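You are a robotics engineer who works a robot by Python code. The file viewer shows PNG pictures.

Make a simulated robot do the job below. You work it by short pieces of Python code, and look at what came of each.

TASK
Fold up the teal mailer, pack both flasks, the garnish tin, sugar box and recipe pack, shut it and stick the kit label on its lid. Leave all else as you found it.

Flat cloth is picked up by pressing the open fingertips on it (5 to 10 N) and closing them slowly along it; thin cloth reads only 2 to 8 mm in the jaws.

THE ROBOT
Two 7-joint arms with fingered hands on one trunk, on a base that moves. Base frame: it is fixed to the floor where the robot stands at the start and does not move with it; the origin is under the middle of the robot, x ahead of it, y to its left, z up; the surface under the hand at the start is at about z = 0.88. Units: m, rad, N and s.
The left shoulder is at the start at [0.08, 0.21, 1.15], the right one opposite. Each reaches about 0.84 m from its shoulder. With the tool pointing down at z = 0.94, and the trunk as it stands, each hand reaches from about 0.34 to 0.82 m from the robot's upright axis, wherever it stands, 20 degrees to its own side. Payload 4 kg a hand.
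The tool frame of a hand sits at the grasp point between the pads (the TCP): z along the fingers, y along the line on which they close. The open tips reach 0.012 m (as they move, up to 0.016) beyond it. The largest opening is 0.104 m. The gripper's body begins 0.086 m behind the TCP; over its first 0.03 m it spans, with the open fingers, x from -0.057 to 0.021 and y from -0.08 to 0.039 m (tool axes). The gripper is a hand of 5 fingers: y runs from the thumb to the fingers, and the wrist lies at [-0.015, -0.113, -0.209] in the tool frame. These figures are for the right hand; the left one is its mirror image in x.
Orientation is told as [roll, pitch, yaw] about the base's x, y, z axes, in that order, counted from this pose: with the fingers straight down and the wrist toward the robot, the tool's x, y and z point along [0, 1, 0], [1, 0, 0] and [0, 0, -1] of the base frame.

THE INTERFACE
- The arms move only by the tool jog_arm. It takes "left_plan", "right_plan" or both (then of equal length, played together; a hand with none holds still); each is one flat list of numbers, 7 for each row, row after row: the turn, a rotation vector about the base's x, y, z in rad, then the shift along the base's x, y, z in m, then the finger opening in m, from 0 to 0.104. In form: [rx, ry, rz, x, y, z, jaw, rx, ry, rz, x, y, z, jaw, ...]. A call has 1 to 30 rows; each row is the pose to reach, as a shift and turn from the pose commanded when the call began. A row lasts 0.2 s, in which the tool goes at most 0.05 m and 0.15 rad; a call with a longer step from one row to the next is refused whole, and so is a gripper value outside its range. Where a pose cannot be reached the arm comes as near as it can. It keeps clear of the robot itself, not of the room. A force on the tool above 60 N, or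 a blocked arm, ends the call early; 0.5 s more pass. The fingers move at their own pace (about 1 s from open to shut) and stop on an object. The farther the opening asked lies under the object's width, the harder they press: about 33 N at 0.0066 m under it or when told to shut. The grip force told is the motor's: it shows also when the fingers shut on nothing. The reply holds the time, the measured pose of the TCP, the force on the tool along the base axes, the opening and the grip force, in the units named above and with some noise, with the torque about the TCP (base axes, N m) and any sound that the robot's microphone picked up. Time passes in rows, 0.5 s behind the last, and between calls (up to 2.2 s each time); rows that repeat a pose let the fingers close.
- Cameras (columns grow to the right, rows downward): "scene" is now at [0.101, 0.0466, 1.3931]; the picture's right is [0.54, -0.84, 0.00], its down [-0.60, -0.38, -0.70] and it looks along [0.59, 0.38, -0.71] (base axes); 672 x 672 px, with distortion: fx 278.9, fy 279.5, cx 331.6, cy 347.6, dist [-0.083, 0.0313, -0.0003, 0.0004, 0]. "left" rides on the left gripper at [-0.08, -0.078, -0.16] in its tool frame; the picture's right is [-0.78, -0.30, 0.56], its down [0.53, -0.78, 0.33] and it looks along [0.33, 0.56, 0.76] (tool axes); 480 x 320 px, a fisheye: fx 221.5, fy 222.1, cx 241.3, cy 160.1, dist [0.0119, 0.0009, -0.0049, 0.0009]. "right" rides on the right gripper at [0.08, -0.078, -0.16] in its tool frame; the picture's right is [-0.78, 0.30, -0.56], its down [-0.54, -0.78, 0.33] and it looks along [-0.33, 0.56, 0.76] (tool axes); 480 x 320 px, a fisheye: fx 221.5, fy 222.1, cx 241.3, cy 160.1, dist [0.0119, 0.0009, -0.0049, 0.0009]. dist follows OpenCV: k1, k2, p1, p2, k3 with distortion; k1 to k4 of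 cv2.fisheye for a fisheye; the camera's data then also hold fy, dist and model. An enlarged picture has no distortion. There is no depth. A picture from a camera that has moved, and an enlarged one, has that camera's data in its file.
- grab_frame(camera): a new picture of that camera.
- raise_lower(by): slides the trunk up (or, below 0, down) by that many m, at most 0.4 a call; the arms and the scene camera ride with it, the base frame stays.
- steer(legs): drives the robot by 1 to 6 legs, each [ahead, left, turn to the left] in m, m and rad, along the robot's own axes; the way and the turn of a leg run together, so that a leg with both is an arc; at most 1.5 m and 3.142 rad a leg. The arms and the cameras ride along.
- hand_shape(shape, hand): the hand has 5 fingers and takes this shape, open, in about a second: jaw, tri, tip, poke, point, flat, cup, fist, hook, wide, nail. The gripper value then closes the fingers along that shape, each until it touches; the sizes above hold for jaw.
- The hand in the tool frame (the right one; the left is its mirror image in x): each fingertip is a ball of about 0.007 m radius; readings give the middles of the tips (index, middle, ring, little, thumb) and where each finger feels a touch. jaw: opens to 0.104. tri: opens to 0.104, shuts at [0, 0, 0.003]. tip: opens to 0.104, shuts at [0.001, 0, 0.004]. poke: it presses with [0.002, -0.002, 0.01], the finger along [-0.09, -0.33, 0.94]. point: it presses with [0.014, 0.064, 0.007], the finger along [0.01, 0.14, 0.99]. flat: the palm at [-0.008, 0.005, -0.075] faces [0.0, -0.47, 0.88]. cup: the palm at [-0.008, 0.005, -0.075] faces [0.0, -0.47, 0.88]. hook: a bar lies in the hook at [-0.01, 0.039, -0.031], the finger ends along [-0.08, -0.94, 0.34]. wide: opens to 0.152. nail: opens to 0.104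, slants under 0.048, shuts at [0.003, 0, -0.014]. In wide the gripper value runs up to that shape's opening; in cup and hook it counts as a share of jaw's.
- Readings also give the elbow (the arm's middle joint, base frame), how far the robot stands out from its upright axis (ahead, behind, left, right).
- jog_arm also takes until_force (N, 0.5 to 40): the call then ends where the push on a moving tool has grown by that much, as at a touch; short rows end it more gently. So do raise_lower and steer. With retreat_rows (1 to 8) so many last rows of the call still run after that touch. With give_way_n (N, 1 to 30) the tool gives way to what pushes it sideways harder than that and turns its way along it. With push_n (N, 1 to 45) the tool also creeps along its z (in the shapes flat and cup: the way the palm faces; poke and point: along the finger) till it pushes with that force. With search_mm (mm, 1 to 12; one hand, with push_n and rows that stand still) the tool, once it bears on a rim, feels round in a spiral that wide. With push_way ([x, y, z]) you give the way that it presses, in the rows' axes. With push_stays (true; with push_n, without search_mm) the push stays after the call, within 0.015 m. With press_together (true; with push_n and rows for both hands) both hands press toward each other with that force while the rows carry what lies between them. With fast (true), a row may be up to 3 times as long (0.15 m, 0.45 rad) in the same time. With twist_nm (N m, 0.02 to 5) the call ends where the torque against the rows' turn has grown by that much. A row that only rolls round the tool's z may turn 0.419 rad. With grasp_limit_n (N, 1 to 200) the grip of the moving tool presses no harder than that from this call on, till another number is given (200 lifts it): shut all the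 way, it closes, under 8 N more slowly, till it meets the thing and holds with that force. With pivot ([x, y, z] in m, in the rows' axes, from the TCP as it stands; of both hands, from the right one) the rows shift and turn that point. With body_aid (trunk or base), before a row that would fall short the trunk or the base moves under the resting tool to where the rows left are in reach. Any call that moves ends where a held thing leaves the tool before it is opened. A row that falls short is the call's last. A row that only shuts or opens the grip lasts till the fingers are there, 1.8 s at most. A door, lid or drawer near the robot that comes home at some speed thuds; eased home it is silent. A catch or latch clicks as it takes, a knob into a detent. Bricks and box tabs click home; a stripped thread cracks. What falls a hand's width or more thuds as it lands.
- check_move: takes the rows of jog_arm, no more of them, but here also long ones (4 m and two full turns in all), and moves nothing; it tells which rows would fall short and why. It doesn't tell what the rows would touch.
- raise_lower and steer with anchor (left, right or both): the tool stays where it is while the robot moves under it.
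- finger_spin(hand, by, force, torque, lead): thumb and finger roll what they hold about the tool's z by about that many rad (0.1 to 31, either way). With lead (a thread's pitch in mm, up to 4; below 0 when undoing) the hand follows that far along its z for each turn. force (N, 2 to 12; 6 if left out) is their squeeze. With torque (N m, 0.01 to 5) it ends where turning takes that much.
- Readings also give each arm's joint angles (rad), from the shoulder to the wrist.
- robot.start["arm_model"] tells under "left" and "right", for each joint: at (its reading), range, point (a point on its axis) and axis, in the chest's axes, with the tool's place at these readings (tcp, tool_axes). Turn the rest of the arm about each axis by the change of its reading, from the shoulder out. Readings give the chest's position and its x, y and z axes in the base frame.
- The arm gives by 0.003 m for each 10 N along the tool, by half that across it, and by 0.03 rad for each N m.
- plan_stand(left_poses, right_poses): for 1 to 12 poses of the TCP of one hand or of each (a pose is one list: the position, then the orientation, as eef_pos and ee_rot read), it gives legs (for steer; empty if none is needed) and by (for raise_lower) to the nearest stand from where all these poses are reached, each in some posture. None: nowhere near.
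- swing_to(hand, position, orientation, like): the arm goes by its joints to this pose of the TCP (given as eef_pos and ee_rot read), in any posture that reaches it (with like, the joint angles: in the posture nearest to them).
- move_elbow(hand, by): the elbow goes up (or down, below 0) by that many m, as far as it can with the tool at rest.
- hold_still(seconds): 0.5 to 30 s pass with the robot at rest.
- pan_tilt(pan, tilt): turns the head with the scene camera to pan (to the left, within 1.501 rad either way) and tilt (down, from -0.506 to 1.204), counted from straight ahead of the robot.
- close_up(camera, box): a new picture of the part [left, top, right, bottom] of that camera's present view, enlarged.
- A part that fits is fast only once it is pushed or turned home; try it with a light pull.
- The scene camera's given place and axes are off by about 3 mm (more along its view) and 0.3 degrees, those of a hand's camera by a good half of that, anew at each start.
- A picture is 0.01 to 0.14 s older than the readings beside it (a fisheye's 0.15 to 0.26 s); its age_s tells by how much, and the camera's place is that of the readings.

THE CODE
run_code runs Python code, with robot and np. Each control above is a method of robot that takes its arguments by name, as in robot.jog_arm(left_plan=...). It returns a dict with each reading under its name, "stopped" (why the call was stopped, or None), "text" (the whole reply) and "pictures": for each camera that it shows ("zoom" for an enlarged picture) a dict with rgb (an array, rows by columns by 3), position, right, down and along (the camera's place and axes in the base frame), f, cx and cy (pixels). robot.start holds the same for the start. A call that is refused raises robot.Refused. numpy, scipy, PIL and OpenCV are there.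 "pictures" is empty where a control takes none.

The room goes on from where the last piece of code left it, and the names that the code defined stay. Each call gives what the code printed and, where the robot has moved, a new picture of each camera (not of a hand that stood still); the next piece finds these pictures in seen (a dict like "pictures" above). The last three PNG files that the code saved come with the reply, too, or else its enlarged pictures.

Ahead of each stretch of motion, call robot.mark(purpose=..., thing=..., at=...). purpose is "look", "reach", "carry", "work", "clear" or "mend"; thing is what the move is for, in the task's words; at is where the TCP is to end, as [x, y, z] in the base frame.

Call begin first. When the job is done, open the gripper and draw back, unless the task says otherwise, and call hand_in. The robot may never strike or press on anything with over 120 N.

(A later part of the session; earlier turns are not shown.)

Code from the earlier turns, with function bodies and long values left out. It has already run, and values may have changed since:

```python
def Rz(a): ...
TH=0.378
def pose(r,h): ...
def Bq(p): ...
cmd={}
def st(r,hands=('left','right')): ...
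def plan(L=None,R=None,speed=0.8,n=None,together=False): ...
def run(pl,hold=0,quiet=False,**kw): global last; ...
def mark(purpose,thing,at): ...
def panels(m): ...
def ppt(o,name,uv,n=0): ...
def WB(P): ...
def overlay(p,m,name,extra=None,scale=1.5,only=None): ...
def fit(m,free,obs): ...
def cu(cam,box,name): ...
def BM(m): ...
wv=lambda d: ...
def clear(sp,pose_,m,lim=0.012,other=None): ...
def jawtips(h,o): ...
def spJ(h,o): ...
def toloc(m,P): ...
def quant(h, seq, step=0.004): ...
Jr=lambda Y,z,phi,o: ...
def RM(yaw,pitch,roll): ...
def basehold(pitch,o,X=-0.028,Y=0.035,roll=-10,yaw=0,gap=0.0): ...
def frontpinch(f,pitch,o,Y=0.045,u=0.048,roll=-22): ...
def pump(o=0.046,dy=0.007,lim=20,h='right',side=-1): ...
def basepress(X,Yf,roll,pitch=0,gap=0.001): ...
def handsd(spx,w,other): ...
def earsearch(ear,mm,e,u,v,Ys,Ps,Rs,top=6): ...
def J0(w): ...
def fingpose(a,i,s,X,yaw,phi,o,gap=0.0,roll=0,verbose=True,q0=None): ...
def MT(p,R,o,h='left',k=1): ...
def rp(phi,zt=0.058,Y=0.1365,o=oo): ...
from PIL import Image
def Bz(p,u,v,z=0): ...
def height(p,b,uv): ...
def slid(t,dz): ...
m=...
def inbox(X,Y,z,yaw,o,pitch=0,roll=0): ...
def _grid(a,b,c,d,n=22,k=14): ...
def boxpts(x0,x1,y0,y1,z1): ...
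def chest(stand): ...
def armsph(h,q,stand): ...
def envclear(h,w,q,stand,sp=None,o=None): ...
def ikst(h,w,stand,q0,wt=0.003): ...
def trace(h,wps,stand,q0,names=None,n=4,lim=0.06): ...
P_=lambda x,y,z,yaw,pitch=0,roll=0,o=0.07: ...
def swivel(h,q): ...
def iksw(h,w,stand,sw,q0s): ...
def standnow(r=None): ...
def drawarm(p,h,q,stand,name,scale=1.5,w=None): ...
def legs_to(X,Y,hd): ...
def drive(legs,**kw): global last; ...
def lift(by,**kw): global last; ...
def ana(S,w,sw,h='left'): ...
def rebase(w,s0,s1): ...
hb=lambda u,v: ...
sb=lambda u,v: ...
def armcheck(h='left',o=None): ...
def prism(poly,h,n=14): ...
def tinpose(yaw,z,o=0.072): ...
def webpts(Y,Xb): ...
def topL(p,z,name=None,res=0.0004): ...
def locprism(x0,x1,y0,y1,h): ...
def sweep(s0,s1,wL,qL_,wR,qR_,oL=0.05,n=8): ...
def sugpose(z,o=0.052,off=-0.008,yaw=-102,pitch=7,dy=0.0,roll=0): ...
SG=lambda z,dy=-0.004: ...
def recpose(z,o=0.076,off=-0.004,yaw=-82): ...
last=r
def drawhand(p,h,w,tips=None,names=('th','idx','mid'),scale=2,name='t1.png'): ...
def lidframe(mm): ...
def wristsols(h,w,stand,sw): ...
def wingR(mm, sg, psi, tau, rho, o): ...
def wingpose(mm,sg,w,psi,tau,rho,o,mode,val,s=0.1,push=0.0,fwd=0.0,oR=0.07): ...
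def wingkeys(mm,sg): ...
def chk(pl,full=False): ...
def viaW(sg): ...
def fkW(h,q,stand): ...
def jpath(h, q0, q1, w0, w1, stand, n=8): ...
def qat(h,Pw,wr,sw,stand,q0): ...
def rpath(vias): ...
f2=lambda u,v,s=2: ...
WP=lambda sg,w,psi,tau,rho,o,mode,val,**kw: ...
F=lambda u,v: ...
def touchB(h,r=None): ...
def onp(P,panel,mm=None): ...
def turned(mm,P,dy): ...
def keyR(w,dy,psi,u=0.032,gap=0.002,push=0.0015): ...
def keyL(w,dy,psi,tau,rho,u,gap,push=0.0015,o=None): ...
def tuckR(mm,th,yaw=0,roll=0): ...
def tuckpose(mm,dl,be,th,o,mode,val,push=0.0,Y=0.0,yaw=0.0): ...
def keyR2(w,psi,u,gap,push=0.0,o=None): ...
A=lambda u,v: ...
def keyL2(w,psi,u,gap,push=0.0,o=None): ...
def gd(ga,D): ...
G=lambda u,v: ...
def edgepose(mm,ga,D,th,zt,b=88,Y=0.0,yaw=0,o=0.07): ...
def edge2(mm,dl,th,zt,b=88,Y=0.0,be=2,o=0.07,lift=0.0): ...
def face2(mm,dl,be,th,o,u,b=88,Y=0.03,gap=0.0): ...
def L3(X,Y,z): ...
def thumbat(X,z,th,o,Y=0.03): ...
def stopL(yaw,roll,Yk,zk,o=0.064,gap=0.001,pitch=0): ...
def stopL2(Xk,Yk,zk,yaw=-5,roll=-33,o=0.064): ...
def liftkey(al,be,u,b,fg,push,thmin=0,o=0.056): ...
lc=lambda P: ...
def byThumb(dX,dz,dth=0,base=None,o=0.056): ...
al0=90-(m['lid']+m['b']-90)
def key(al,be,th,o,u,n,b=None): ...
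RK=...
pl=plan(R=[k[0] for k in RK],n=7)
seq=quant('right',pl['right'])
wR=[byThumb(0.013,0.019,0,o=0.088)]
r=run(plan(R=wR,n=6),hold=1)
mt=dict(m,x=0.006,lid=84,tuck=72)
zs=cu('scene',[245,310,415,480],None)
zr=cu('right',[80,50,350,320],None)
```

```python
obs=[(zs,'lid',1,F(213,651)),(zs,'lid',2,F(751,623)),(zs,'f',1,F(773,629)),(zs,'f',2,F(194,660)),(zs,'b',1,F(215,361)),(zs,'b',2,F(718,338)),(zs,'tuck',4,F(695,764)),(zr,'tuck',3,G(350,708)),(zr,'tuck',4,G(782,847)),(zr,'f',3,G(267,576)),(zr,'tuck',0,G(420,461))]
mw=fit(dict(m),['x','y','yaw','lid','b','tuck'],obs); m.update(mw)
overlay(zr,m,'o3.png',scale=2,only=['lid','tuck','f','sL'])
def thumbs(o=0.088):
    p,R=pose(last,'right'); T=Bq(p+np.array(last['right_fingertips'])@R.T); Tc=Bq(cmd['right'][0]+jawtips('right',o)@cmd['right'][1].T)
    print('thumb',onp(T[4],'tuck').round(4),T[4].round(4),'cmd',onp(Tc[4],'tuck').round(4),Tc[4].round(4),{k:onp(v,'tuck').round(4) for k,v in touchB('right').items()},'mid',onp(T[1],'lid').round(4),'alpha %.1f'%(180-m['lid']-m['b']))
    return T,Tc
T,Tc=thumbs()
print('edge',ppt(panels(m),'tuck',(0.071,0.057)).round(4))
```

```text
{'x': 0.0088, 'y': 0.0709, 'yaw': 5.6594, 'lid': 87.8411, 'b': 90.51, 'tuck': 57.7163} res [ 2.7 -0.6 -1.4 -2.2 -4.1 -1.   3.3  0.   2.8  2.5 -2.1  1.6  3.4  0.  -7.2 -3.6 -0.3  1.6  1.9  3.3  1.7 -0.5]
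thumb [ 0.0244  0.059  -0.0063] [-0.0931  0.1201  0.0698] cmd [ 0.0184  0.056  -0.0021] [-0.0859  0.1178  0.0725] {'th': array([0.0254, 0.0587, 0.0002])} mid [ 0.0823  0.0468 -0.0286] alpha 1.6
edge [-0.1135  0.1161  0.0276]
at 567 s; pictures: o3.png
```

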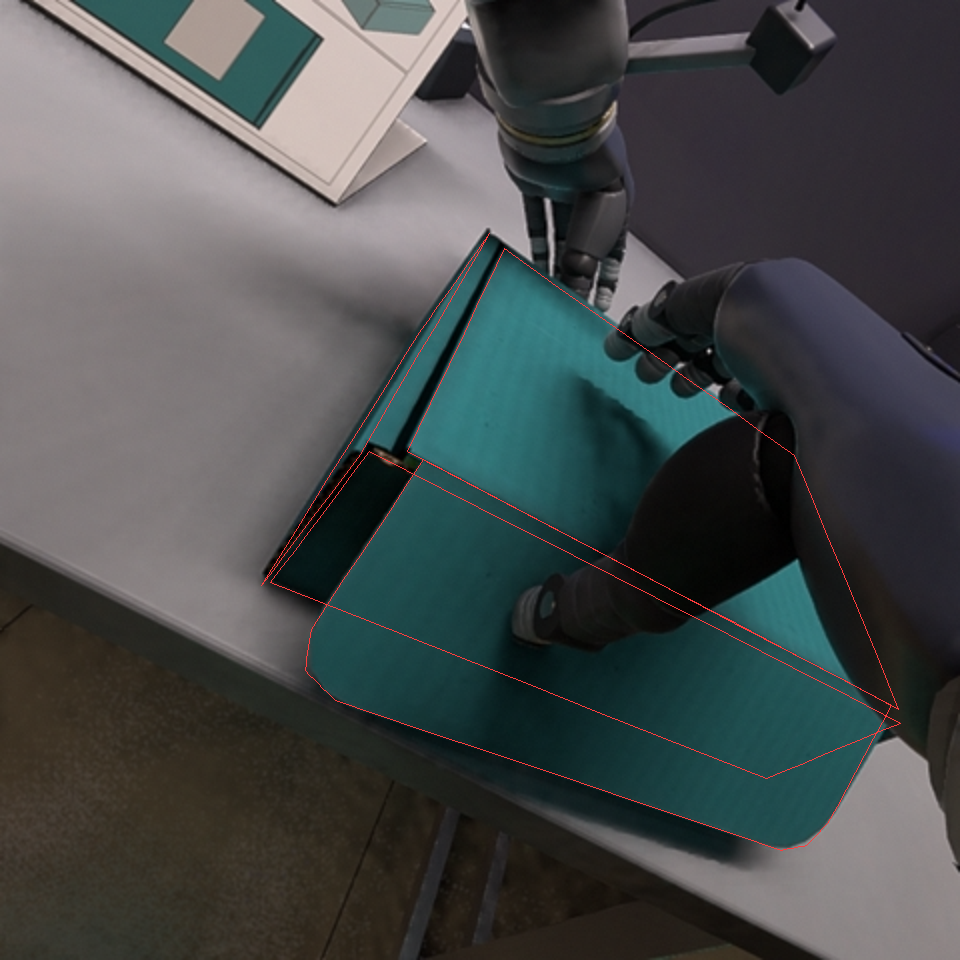

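```python
Yt=0.057; al0=180-m['lid']-m['b']
def key(al,be,th,u,n,b=None,o=0.088): return face2(m,90-al,be,th,o,u,b=b or m['b'],gap=-n-0.0095,Y=Yt)
EK=[key(al0,m['tuck'],33,0.032,-0.006),key(al0,m['tuck'],41,0.05,-0.0085),key(al0,m['tuck'],45,0.063,-0.0098)]
for wp,mm in EK:
    T=Bq(wp[0]+jawtips('right',wp[2])@wp[1].T); print(Bq(wp[0]).round(4),'thumb',T[4].round(4),'mid',onp(T[1],'lid').round(4),clear(spJ('right',wp[2]),wp[:2],mm,other=(spJ('left',0.064),cmd['left'])))
mark('mend','tuck flap of the teal mailer',EK[-1][0][0])
r=run(plan(R=[k[0] for k in EK],n=7),hold=1); st(r,('left',))
thumbs(); print(last['right_fingertips'])
zs=cu('scene',[245,310,415,480],None); overlay(zs,m,'o1.png',only=['lid','tuck','b','f','sL','sR'])
zr=cu('right',[80,50,350,320],None); overlay(zr,m,'o3.png',scale=2,only=['lid','tuck','f','sL'])
zz=cu('right',[175,215,265,305],None); overlay(zz,m,'o2.png',scale=2,only=['tuck'])
```

```text
[-0.0546  0.1219  0.0935] thumb [-0.0968  0.1177  0.0633] mid [ 0.0944  0.046  -0.0332] f:thT 11 tuck:thT -4
[-0.0712  0.1202  0.0855] thumb [-0.1089  0.1165  0.0498] mid [ 0.1149  0.046  -0.0307] tuck:thT -2
[-0.0821  0.1192  0.078 ] thumb [-0.1172  0.1157  0.0397] mid [ 0.1279  0.046  -0.0256] tuck:thT -0
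right B [-0.0834  0.1188  0.0792] roll,-pitch,yaw [  0.1 -44.3   5.7] F [-1.8  0.4  3.1] T [-0.01  0.21 -0.01] open 0.0899 grip 0.1 q [ 0.03  0.   -1.12  1.34 -1.54 -1.01  1.76]
  > left_touch: [-, -, -, -, [-0.0019, -0.0646, -0.0184]]
  > right_touch: [-, -, -, -, [-0.0008, -0.0519, 0.0094]]
  > right joints allow a turn about the tool's z of: [1.571, -0.524]
left B [0.1418 0.1248 0.0452] roll,-pitch,yaw [-32.9   0.1  -5.3] F [4.8 2.2 0.4] T [-0.01  0.1  -0.09] open 0.0693 grip 0.1 q [ 0.29  1.18 -2.13  0.61 -0.21  0.32  2.58]
  > left_touch: [-, -, -, -, [-0.0019, -0.0646, -0.0184]]
  > right_touch: [-, -, -, -, [-0.0008, -0.0519, 0.0094]]
  > right joints allow a turn about the tool's z of: [1.571, -0.524]
thumb [ 0.0634  0.0568 -0.0113] [-0.1186  0.1154  0.0403] cmd [ 0.063   0.057  -0.0098] [-0.1172  0.1157  0.0397] {'th': array([ 0.0641,  0.0559, -0.0051])} mid [ 0.1294  0.0455 -0.0266] alpha 1.6
[[0.0062, 0.0513, 0.0036], [-0.0112, 0.0509, 0.0034], [-0.0278, 0.0517, 0.0001], [-0.0429, 0.0512, -0.0159], [0.0001, -0.0525, 0.0031]]
at 569 s; pictures: scene, right, o1.png, o3.png, o2.png
```

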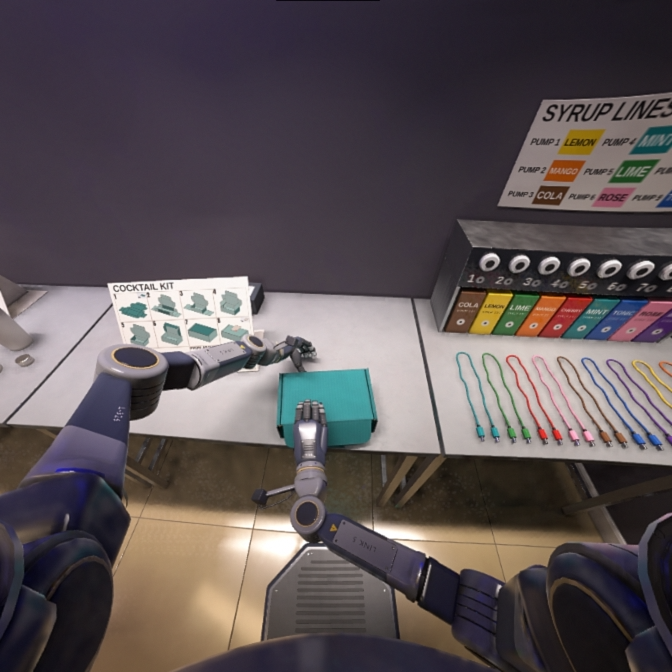

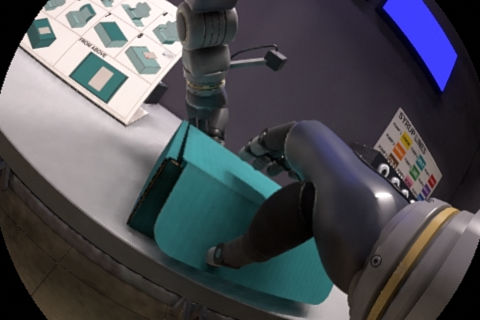

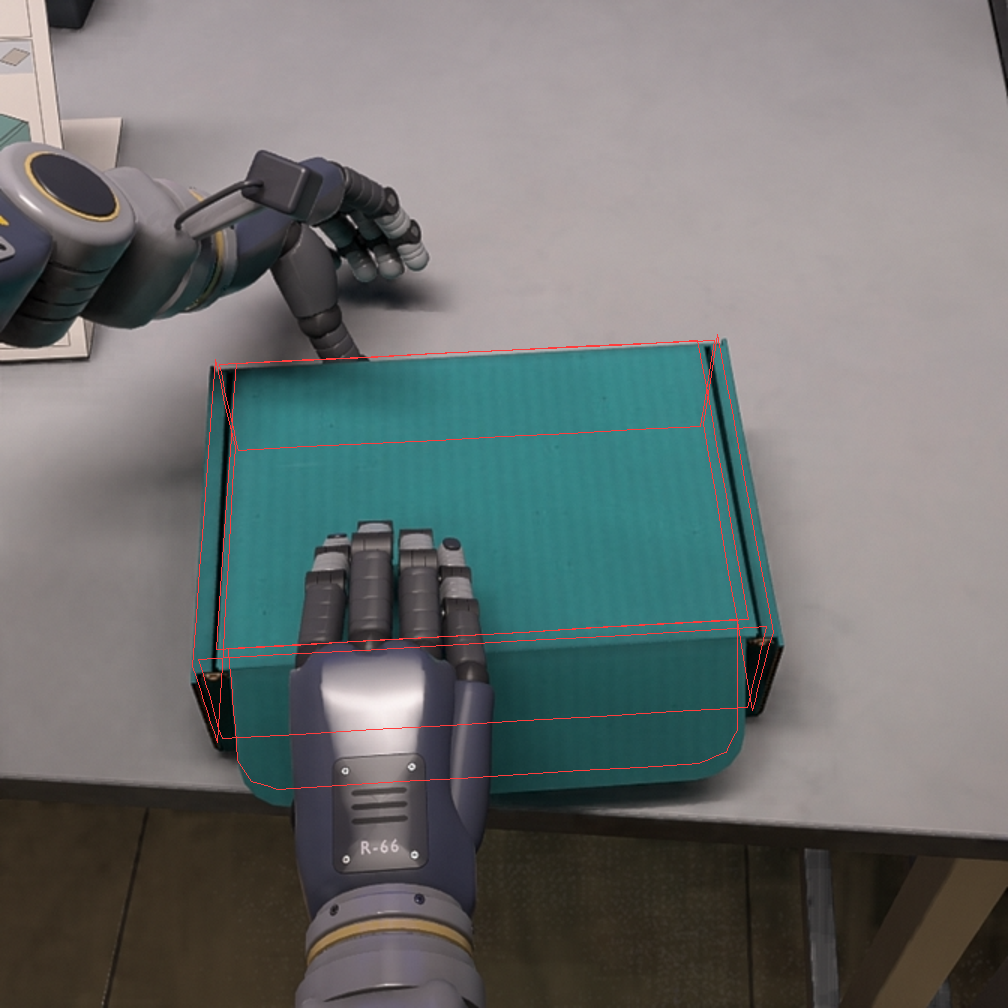

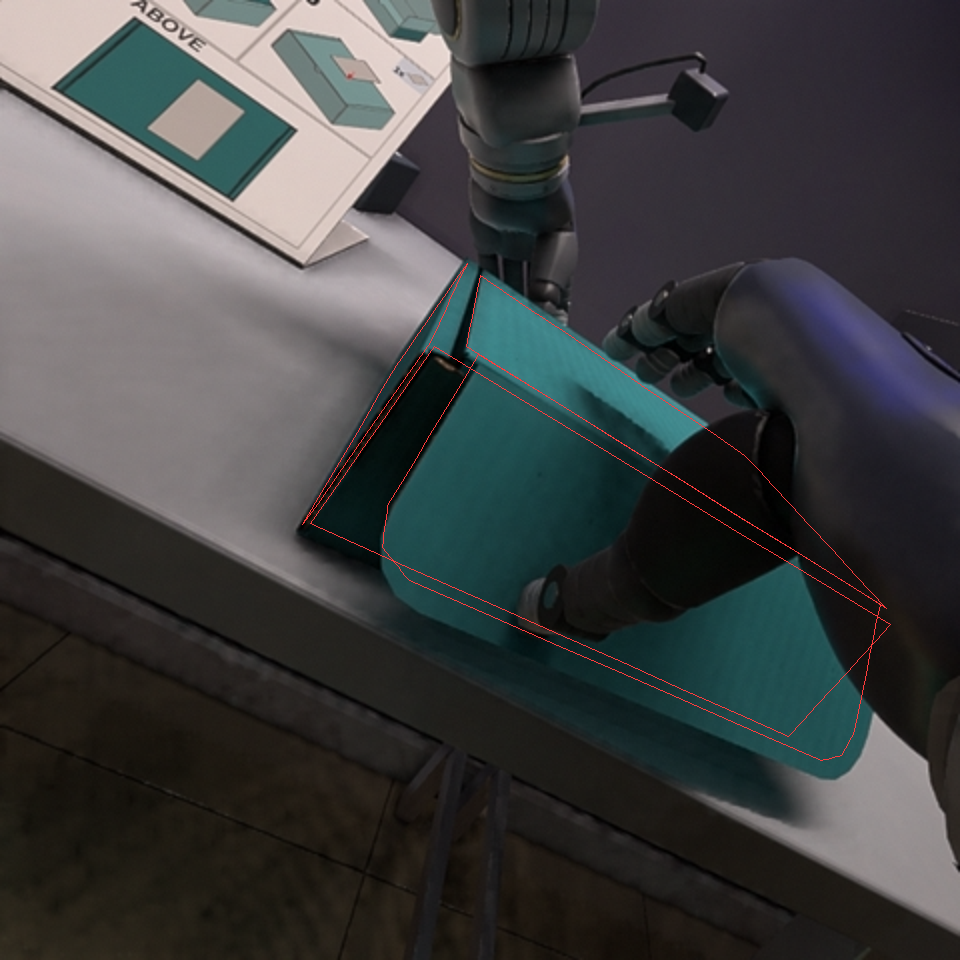

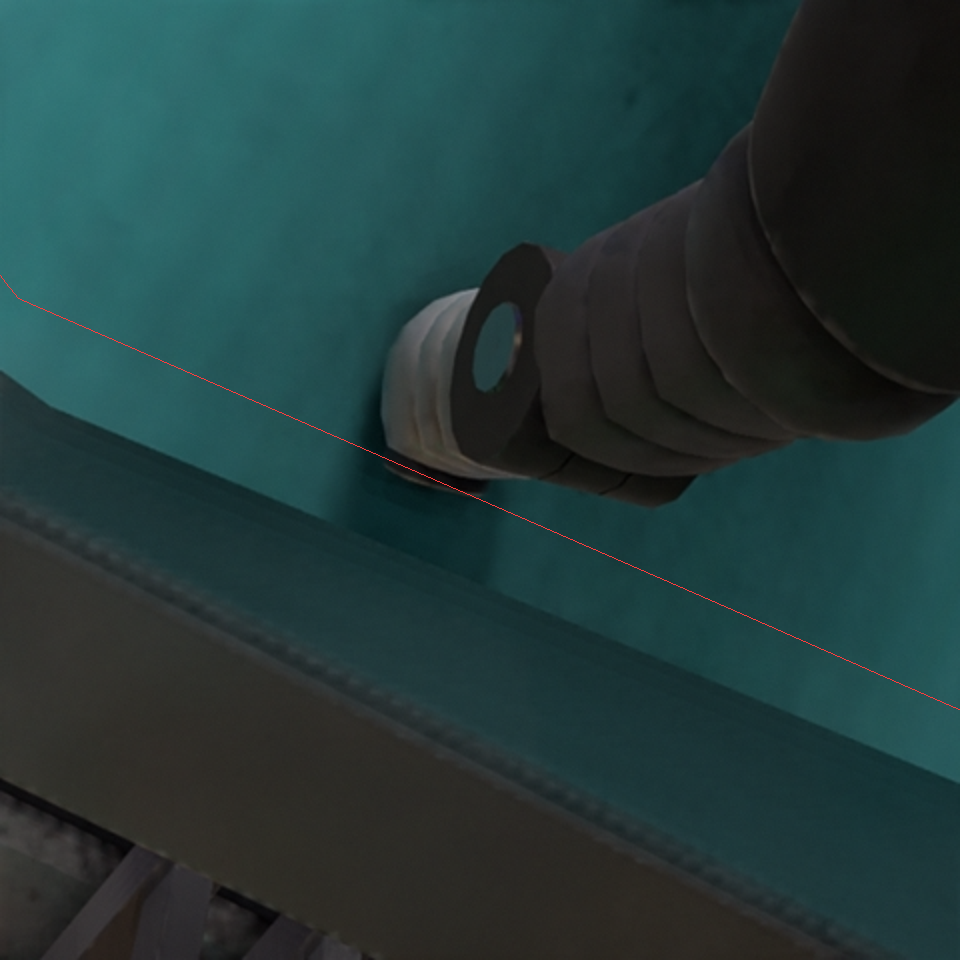

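```python
obs=[(zs,'lid',1,F(216,669)),(zs,'lid',2,F(757,637)),(zs,'f',1,F(779,642)),(zs,'f',2,F(196,677)),(zs,'b',1,F(215,371)),(zs,'b',2,F(723,346)),(zs,'tuck',4,F(702,778)),(zr,'tuck',3,G(420,611)),(zr,'tuck',4,G(828,779)),(zr,'f',3,G(301,532)),(zr,'tuck',0,G(474,369))]
mw=fit(dict(m),['x','y','yaw','lid','b','tuck'],obs); m.update(mw)
zz=cu('right',[175,215,265,305],None); overlay(zz,m,'o2.png',scale=2,only=['tuck'])
T,Tc=thumbs(); print('edge',ppt(panels(m),'tuck',(0.071,0.057)).round(4))
# edge from the hand camera alone: rays through two edge points, cut with the plane through the touch point
P0=WB(touchB('right')['th']); nrm=wv(panels(m)['tuck'][0][:3,2])
for uv in [(200,466),(600,632)]:
    u,v=G(*uv); d=np.array(zz['along'])+np.array(zz['right'])*(u-zz['cx'])/zz['f']+np.array(zz['down'])*(v-zz['cy'])/zz['f']; c=np.array(zz['position'])
    X=c+d*((P0-c)@nrm)/(d@nrm); print('edge seen at',onp(Bq(X),'tuck').round(4),Bq(X).round(4))
```

```text
{'x': 0.0014, 'y': 0.069, 'yaw': 5.8886, 'lid': 89.6602, 'b': 89.5493, 'tuck': 56.1158} res [ 2.7 -1.8 -2.4 -2.3 -4.3 -0.5  3.4 -0.3  3.3  2.8 -3.5  2.   2.   0.8 -6.6 -2.4  0.8  1.3  2.8  4.1  1.8 -0.2]
thumb [ 0.0579  0.0584 -0.0065] [-0.1186  0.1154  0.0403] cmd [ 0.0575  0.0586 -0.005 ] [-0.1172  0.1157  0.0397] {'th': array([ 0.0585,  0.0575, -0.0002])} mid [ 0.1226  0.0469 -0.0287] alpha 0.8
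edge [-0.1206  0.1137  0.0258]
edge seen at [ 0.0712  0.0763 -0.0002] [-0.1229  0.1329  0.0257]
edge seen at [ 0.0712  0.0318 -0.0002] [-0.1183  0.0886  0.0257]
at 569 s; pictures: o2.png
```

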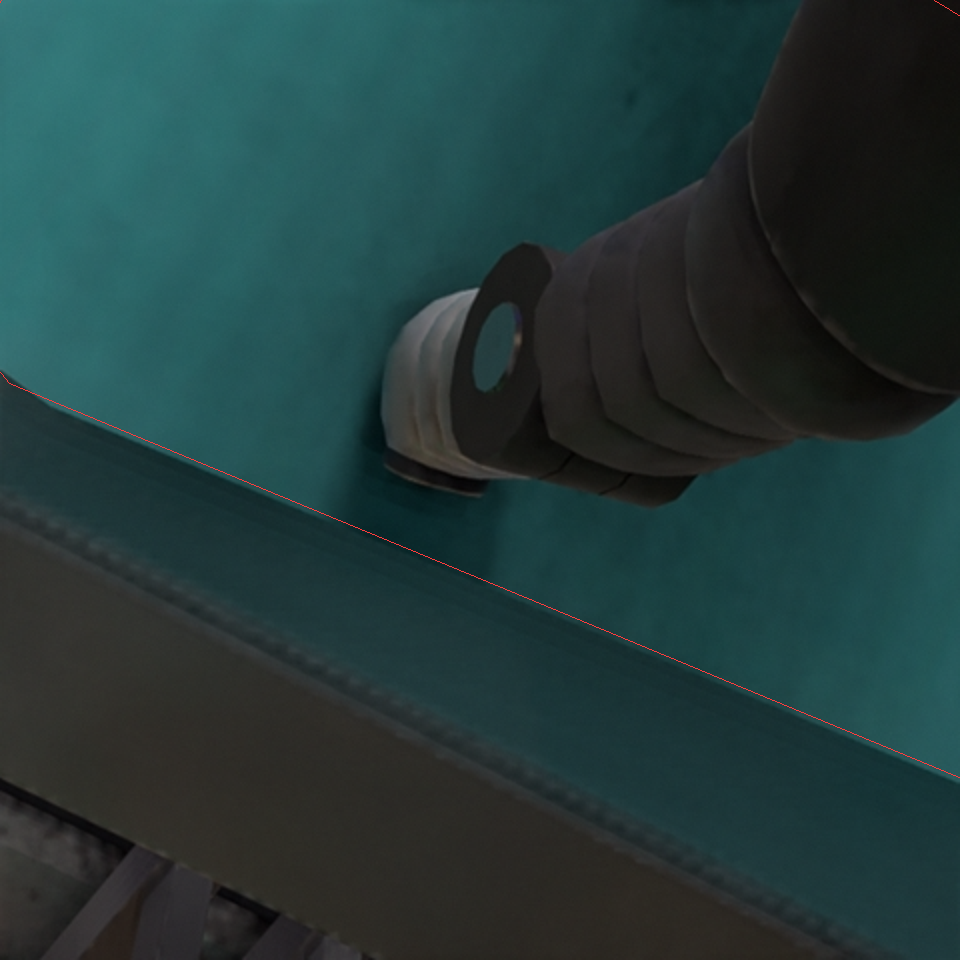

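```python
Yt=0.0586; al0=180-m['lid']-m['b']
EK=[key(al0,m['tuck'],45,0.070,-0.0048),key(al0,m['tuck'],44.5,0.0758,-0.0032)]
for wp,mm in EK:
    T=Bq(wp[0]+jawtips('right',wp[2])@wp[1].T); print(Bq(wp[0]).round(4),'thumb',T[4].round(4),'mid',onp(T[1],'lid').round(4),clear(spJ('right',wp[2]),wp[:2],mm,other=(spJ('left',0.064),cmd['left'])))
mark('mend','tuck flap of the teal mailer',EK[-1][0][0])
r=run(plan(R=[k[0] for k in EK],n=4)); st(r,('left',))
thumbs(); d=np.array(last['right_touch'][4] or [0,0,0])-last['right_fingertips'][4]; print(last['right_fingertips'][4],'touch from centre',d.round(4),'phi %.0f'%np.degrees(np.arctan2(d[1],d[2])))
zr=cu('right',[80,50,350,320],None); overlay(zr,m,'o3.png',scale=2,only=['lid','tuck','f','sL'])
zz=cu('right',[175,215,265,305],None); overlay(zz,m,'o2.png',scale=2,only=['tuck'])
```

```text
[-0.0891  0.1186  0.0676] thumb [-0.1241  0.115   0.0293] mid [ 0.1279  0.0476 -0.0171] lid:midT 7 tuck:thT -5
[-0.0907  0.1184  0.0616] thumb [-0.1261  0.1148  0.0237] mid [ 0.1291  0.0476 -0.0108] lid:midT 1 tuck:thT -2
right B [-0.0896  0.1192  0.0615] roll,-pitch,yaw [  0.2 -44.4   5.7] F [-1.4  0.1  0.4] T [-0.03 -0.01 -0.01] open 0.0869 grip 0.1 q [ 0.01 -0.   -1.13  1.28 -1.58 -1.03  1.83]
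  > left_touch: [-, -, -, -, [-0.001, -0.0644, -0.0196]]
  > right_touch: [-, [-0.0103, 0.0453, 0.009], -, -, [0.0014, -0.0471, -0.0144]]
  > right joints allow a turn about the tool's z of: [1.571, -0.698]
left B [0.1411 0.1235 0.0429] roll,-pitch,yaw [-32.9   0.1  -5.3] F [ 3.2  1.2 -0.2] T [-0.02  0.03 -0.1 ] open 0.0692 grip 0.2 q [ 0.29  1.18 -2.13  0.62 -0.21  0.31  2.58]
  > left_touch: [-, -, -, -, [-0.001, -0.0644, -0.0196]]
  > right_touch: [-, [-0.0103, 0.0453, 0.009], -, -, [0.0014, -0.0471, -0.0144]]
  > right joints allow a turn about the tool's z of: [1.571, -0.698]
thumb [ 0.0767  0.0588 -0.0024] [-0.1259  0.1149  0.0225] cmd [ 0.0758  0.0586 -0.0032] [-0.1261  0.1148  0.0237] {'mid': array([-0.019 ,  0.0489,  0.0229]), 'th': array([ 0.0673,  0.0607, -0.0176])} mid [ 0.1284  0.0479 -0.0109] alpha 0.8
[-0.0006, -0.0534, 0.0023] touch from centre [ 0.002   0.0063 -0.0167] phi 159
at 570 s; pictures: scene, right, o3.png, o2.png
```

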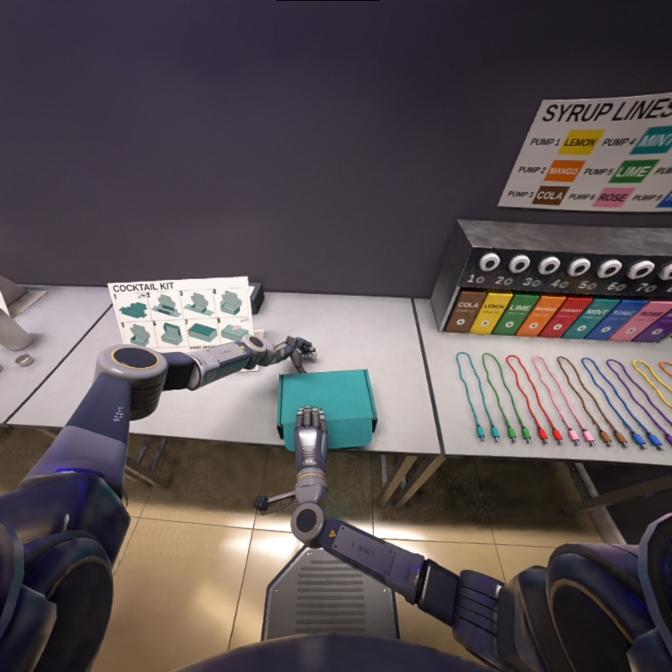

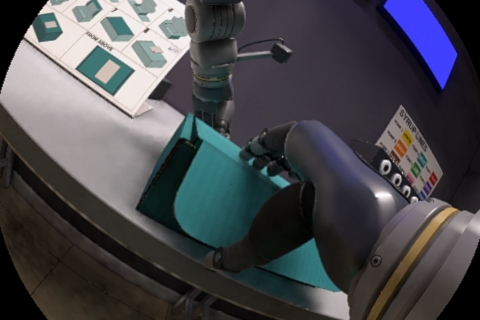

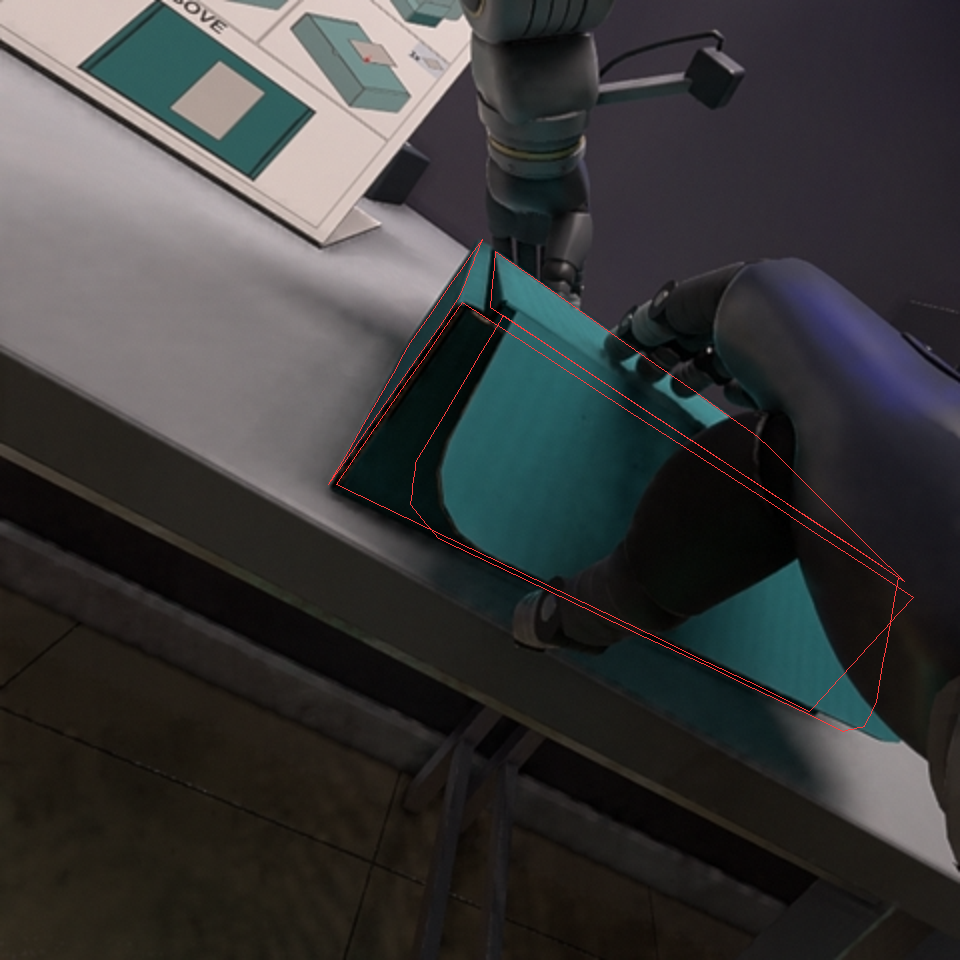

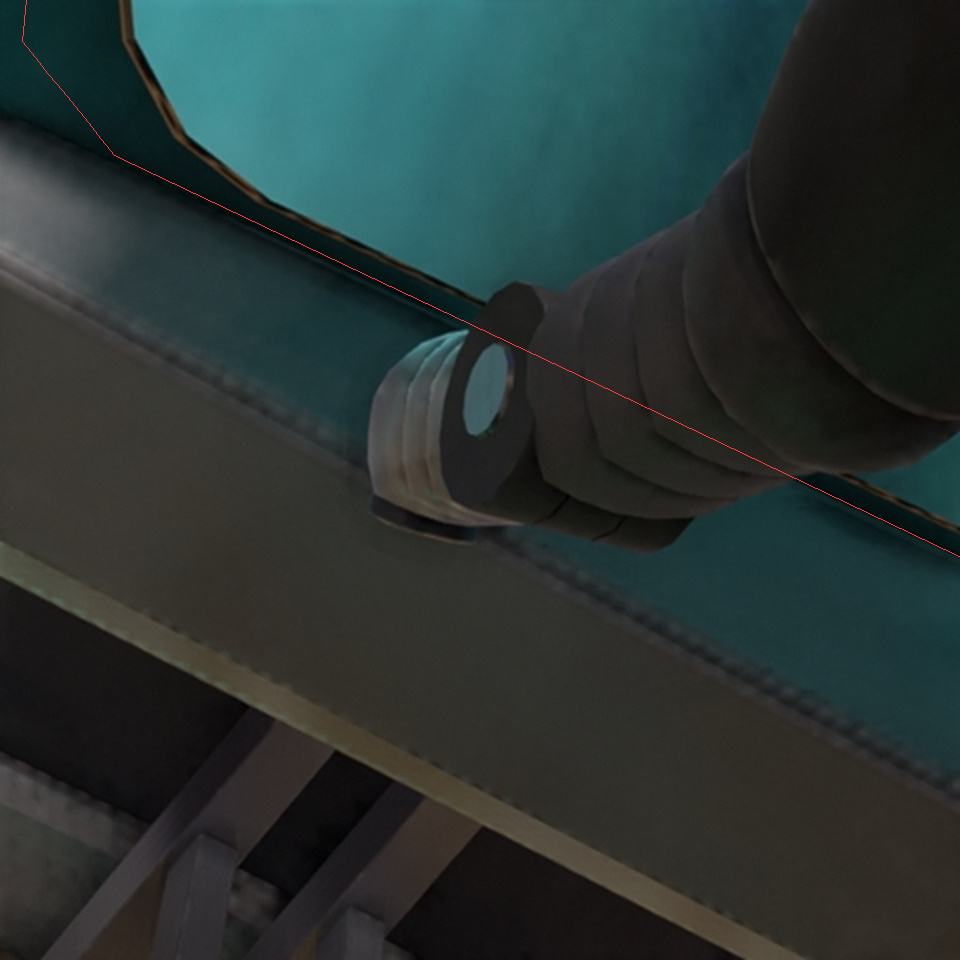

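```python
zs=cu('scene',[245,310,415,480],None); Image.fromarray(zs['rgb']).resize((1008,1008),Image.BICUBIC).save('z1.png')
zr=cu('right',[80,50,350,320],None); Image.fromarray(np.clip((np.array(Image.fromarray(zr['rgb']).resize((960,960),Image.BICUBIC))/255.)**0.7*255,0,255).astype('uint8')).save('z2.png')
```

```text
at 570 s; pictures: z1.png, z2.png
```

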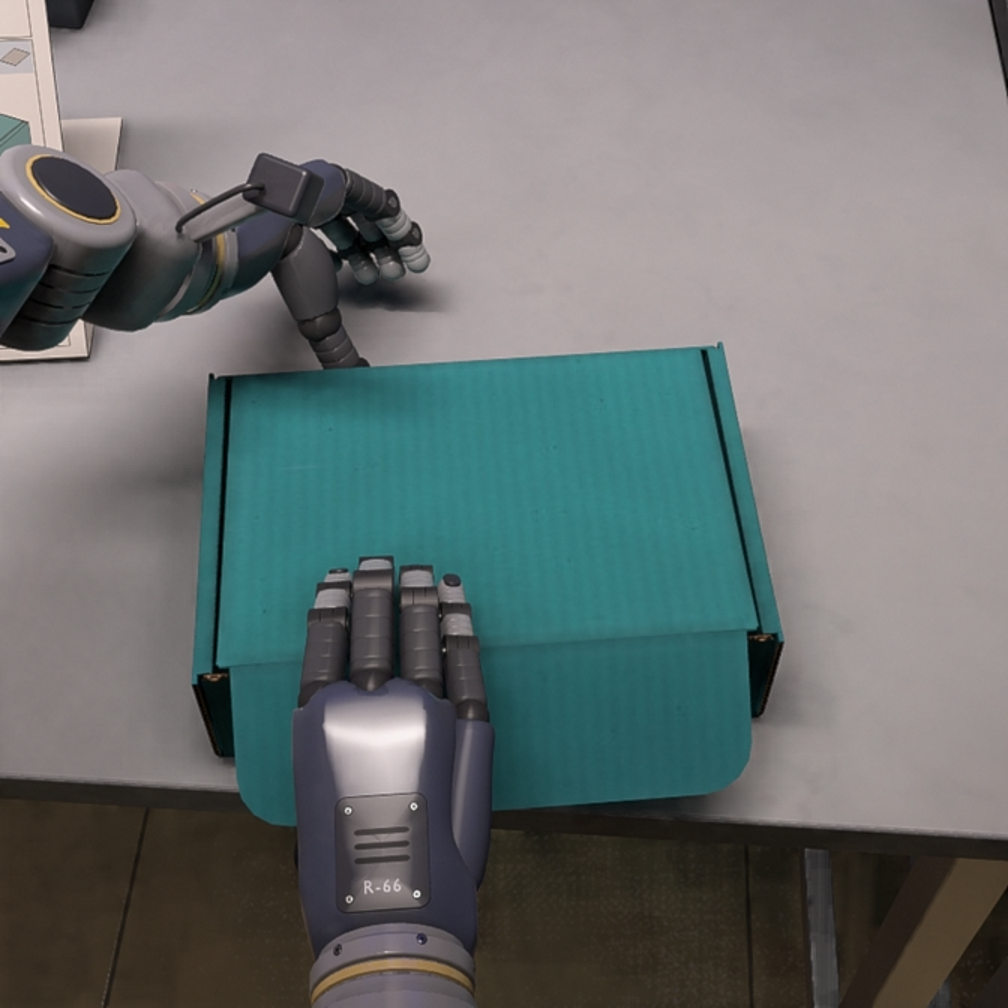

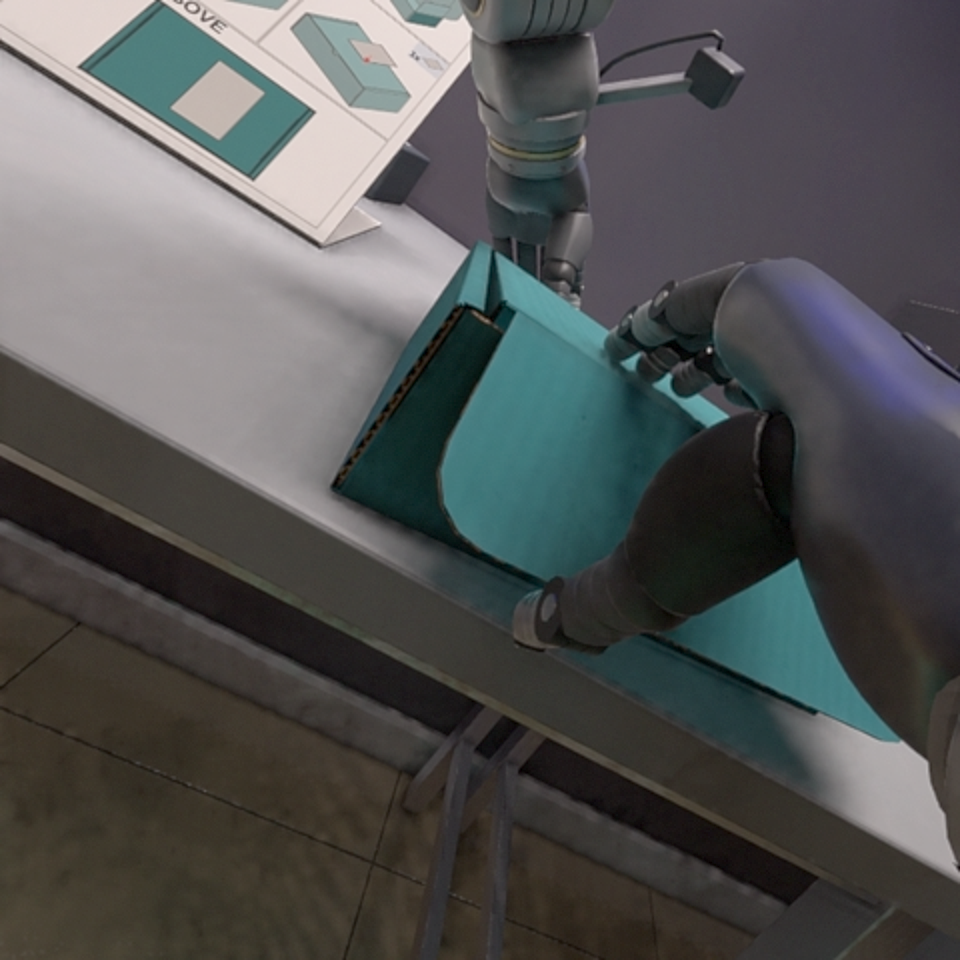

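```python
obs=[(zs,'lid',1,F(217,668)),(zs,'lid',2,F(759,630)),(zs,'f',1,F(780,640)),(zs,'f',2,F(196,679)),(zs,'b',1,F(214,378)),(zs,'b',2,F(718,347)),(zs,'tuck',4,F(708,795)),(zs,'tuck',3,F(275,825)),(zr,'tuck',3,G(485,554)),(zr,'f',3,G(336,487)),(zr,'tuck',0,G(514,312)),(zr,'lid',1,G(500,303))]
mw=fit(dict(m,tuck=43),['x','y','yaw','lid','b','tuck'],obs); m.update(mw)
T,Tc=thumbs(); print({k:onp(v,'lid').round(4) for k,v in touchB('right').items()})
EPT=np.array([0.0,-0.0455,-0.0144])   # where the edge sits on the unloaded thumb
def state(al,be,b=90): return dict(m,b=b,lid=180-al-b,tuck=be)
def edgekey(al,be,fg,push,b=90,ept=EPT,o=0.088):
    mm=state(al,be,b); P=ppt(panels(mm),'tuck',(0.071,Yt))+BM(mm)[:3,0]*push
    for th in np.arange(-10,75,0.25):
        R=tuckR(mm,th,0); wp=(WB(P-(Rz(-TH)@R)@ept),R,o); T=Bq(wp[0]+jawtips('right',o)@R.T)
        if -onp(T[1],'lid',mm)[2]-0.007>=fg: break
    return wp,mm,th
def facekey(al,be,u,fg,push,b=90,o=0.088,n=-0.0065):
    mm=state(al,be,b); P=ppt(panels(mm),'tuck',(u,Yt),n)+BM(mm)[:3,0]*push
    for th in np.arange(-10,75,0.25):
        R=tuckR(mm,th,0); wp=(WB(P-(Rz(-TH)@R)@jawtips('right',o)[4]),R,o); T=Bq(wp[0]+jawtips('right',o)@R.T)
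        if -onp(T[1],'lid',mm)[2]-0.007>=fg: break
    return wp,mm,th
def showk(KK):
    for wp,mm,th in KK:
        T=Bq(wp[0]+jawtips('right',wp[2])@wp[1].T); o=panels(mm)
        print('al %.0f be %.0f th %.1f'%(180-mm['lid']-mm['b'],mm['tuck'],th),Bq(wp[0]).round(4),'thumb',T[4].round(4),'s %.3f'%onp(T[1],'lid',mm)[0],'K',onp(ppt(o,'f',(0.078,0)),'tuck',mm).round(4)[[0,2]],clear(spJ('right',wp[2]),wp[:2],mm,other=(spJ('left',0.064),cmd['left'])))
al0=180-m['lid']-m['b']
GK=[edgekey(al0,m['tuck'],0,0.0),edgekey(5,55,0,0.002),edgekey(9,68,0,0.003),edgekey(14,77,0,0.003),edgekey(20,85,0,0.003)]
print(Bq(cmd['right'][0])); showk(GK)
```

```text
{'x': 0.0007, 'y': 0.069, 'yaw': 6.6665, 'lid': 87.633, 'b': 90.3092, 'tuck': 42.2038} res [ 2.7  0.6 -1.7 -0.4 -3.7 -0.9  4.8  1.4  2.3  1.8 -1.7  1.3  6.1  0.3  4.4  3.5 -7.4 -8.6  0.5  1.1 -1.2 -0.2 -0.5  0. ]
thumb [0.075  0.0603 0.022 ] [-0.1259  0.1149  0.0225] cmd [0.0744 0.0602 0.021 ] [-0.1261  0.1148  0.0237] {'mid': array([-0.0238,  0.0494,  0.0213]), 'th': array([0.0699, 0.0624, 0.0049])} mid [ 0.1262  0.0485 -0.0081] alpha 2.1
{'mid': array([ 0.126 ,  0.0494, -0.0002]), 'th': array([0.2065, 0.0624, 0.0506])}
[-0.0907  0.1184  0.0616]
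al 2 be 42 th 42.8 [-0.0935  0.117   0.0622] thumb [-0.13    0.1127  0.0253] s 0.129 K [0.0059 0.0037] lid:midT -3 tuck:th -5
al 5 be 55 th 47.2 [-0.0841  0.1181  0.065 ] thumb [-0.1176  0.1142  0.0254] s 0.123 K [0.013  0.0075] lid:midT -3 tuck:th -7
al 9 be 68 th 49.2 [-0.0737  0.1193  0.0709] thumb [-0.1057  0.1156  0.0301] s 0.115 K [0.0241 0.0099] f:thT 10 lid:midT -3 tuck:th -8
al 14 be 77 th 47.0 [-0.0657  0.1202  0.0804] thumb [-0.0993  0.1163  0.0409] s 0.108 K [0.038  0.0118] f:thT 4 lid:midT -3 tuck:th -8
al 20 be 85 th 42.2 [-0.0569  0.1213  0.0916] thumb [-0.0937  0.117   0.0551] s 0.100 K [0.0548 0.0128] f:thT -2 lid:midT -3 tuck:th -8
at 570 s; pictures: none, as the robot has not moved
```

```python
GK=[edgekey(5,56,0.001,0.003),edgekey(9,67,0.001,0.004),edgekey(13,74,0.001,0.004),edgekey(18,80,0.001,0.004)]
showk(GK)
mark('work','tuck flap of the teal mailer',GK[-1][0][0])
r=run(plan(R=[k[0] for k in GK],n=9)); st(r,('left',)); mt=GK[-1][1]
print({k:onp(v,'tuck' if k=='th' else 'lid',mt).round(4) for k,v in touchB('right').items()},last['right_fingertips'])
zs=cu('scene',[245,310,415,480],None); overlay(zs,mt,'o1.png',only=['lid','tuck','b','f','sL','sR'])
zr=cu('right',[80,50,350,320],None); overlay(zr,mt,'o3.png',scale=2,only=['lid','tuck','f','sL'])
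```

```text
al 5 be 56 th 48.5 [-0.0827  0.1182  0.0651] thumb [-0.1153  0.1144  0.0248] s 0.123 K [0.0132 0.0073] lid:midT -2 tuck:th -8
al 9 be 67 th 49.8 [-0.0739  0.1193  0.0719] thumb [-0.1057  0.1156  0.0308] s 0.116 K [0.0239 0.0103] f:thT 10 lid:midT -2 tuck:th -9
al 13 be 74 th 48.0 [-0.0679  0.12    0.0796] thumb [-0.1009  0.1161  0.0395] s 0.111 K [0.0349 0.0124] f:thT 5 lid:midT -2 tuck:th -9
al 18 be 80 th 44.2 [-0.0617  0.1207  0.0896] thumb [-0.0972  0.1166  0.0517] s 0.105 K [0.0486 0.0148] f:thT 2 lid:midT -2 tuck:th -9
right B [-0.0635  0.1214  0.0894] roll,-pitch,yaw [  0.1 -44.6   6.4] F [-4.9 -0.9  2.6] T [-0.02 -0.15  0.03] open 0.0892 grip 5.2 q [ 0.02  0.05 -1.1   1.35 -1.48 -0.98  1.71]
  > left_touch: [-, -, -, -, [-0.0021, -0.0562, -0.0175]]
  > right_touch: [[0.0059, 0.0456, 0.0073], [-0.011, 0.0456, 0.0069], [-0.028, 0.0441, 0.0032], -, [0.0008, -0.0453, -0.014]]
  > right joints allow a turn about the tool's z of: [1.745, -0.524]
left B [0.1405 0.1229 0.0443] roll,-pitch,yaw [-32.9   0.1  -5.3] F [3.1 2.  1.2] T [ 0.03  0.15 -0.12] open 0.0625 grip 0.0 q [ 0.28  1.18 -2.14  0.61 -0.21  0.32  2.59]
  > left_touch: [-, -, -, -, [-0.0021, -0.0562, -0.0175]]
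  > right_touch: [[0.0059, 0.0456, 0.0073], [-0.011, 0.0456, 0.0069], [-0.028, 0.0441, 0.0032], -, [0.0008, -0.0453, -0.014]]
  > right joints allow a turn about the tool's z of: [1.745, -0.524]
{'idx': array([ 0.1067,  0.0653, -0.0013]), 'mid': array([ 0.1071,  0.0484, -0.0014]), 'ring': array([ 0.1111,  0.0314, -0.0018]), 'th': array([0.0702, 0.0605, 0.0027])} [[0.0062, 0.0513, 0.0036], [-0.0112, 0.0509, 0.0034], [-0.0278, 0.0485, -0.0001], [-0.0425, 0.0481, -0.0156], [0.0004, -0.0527, 0.0028]]
at 573 s; pictures: scene, right, left, o1.png, o3.png
```

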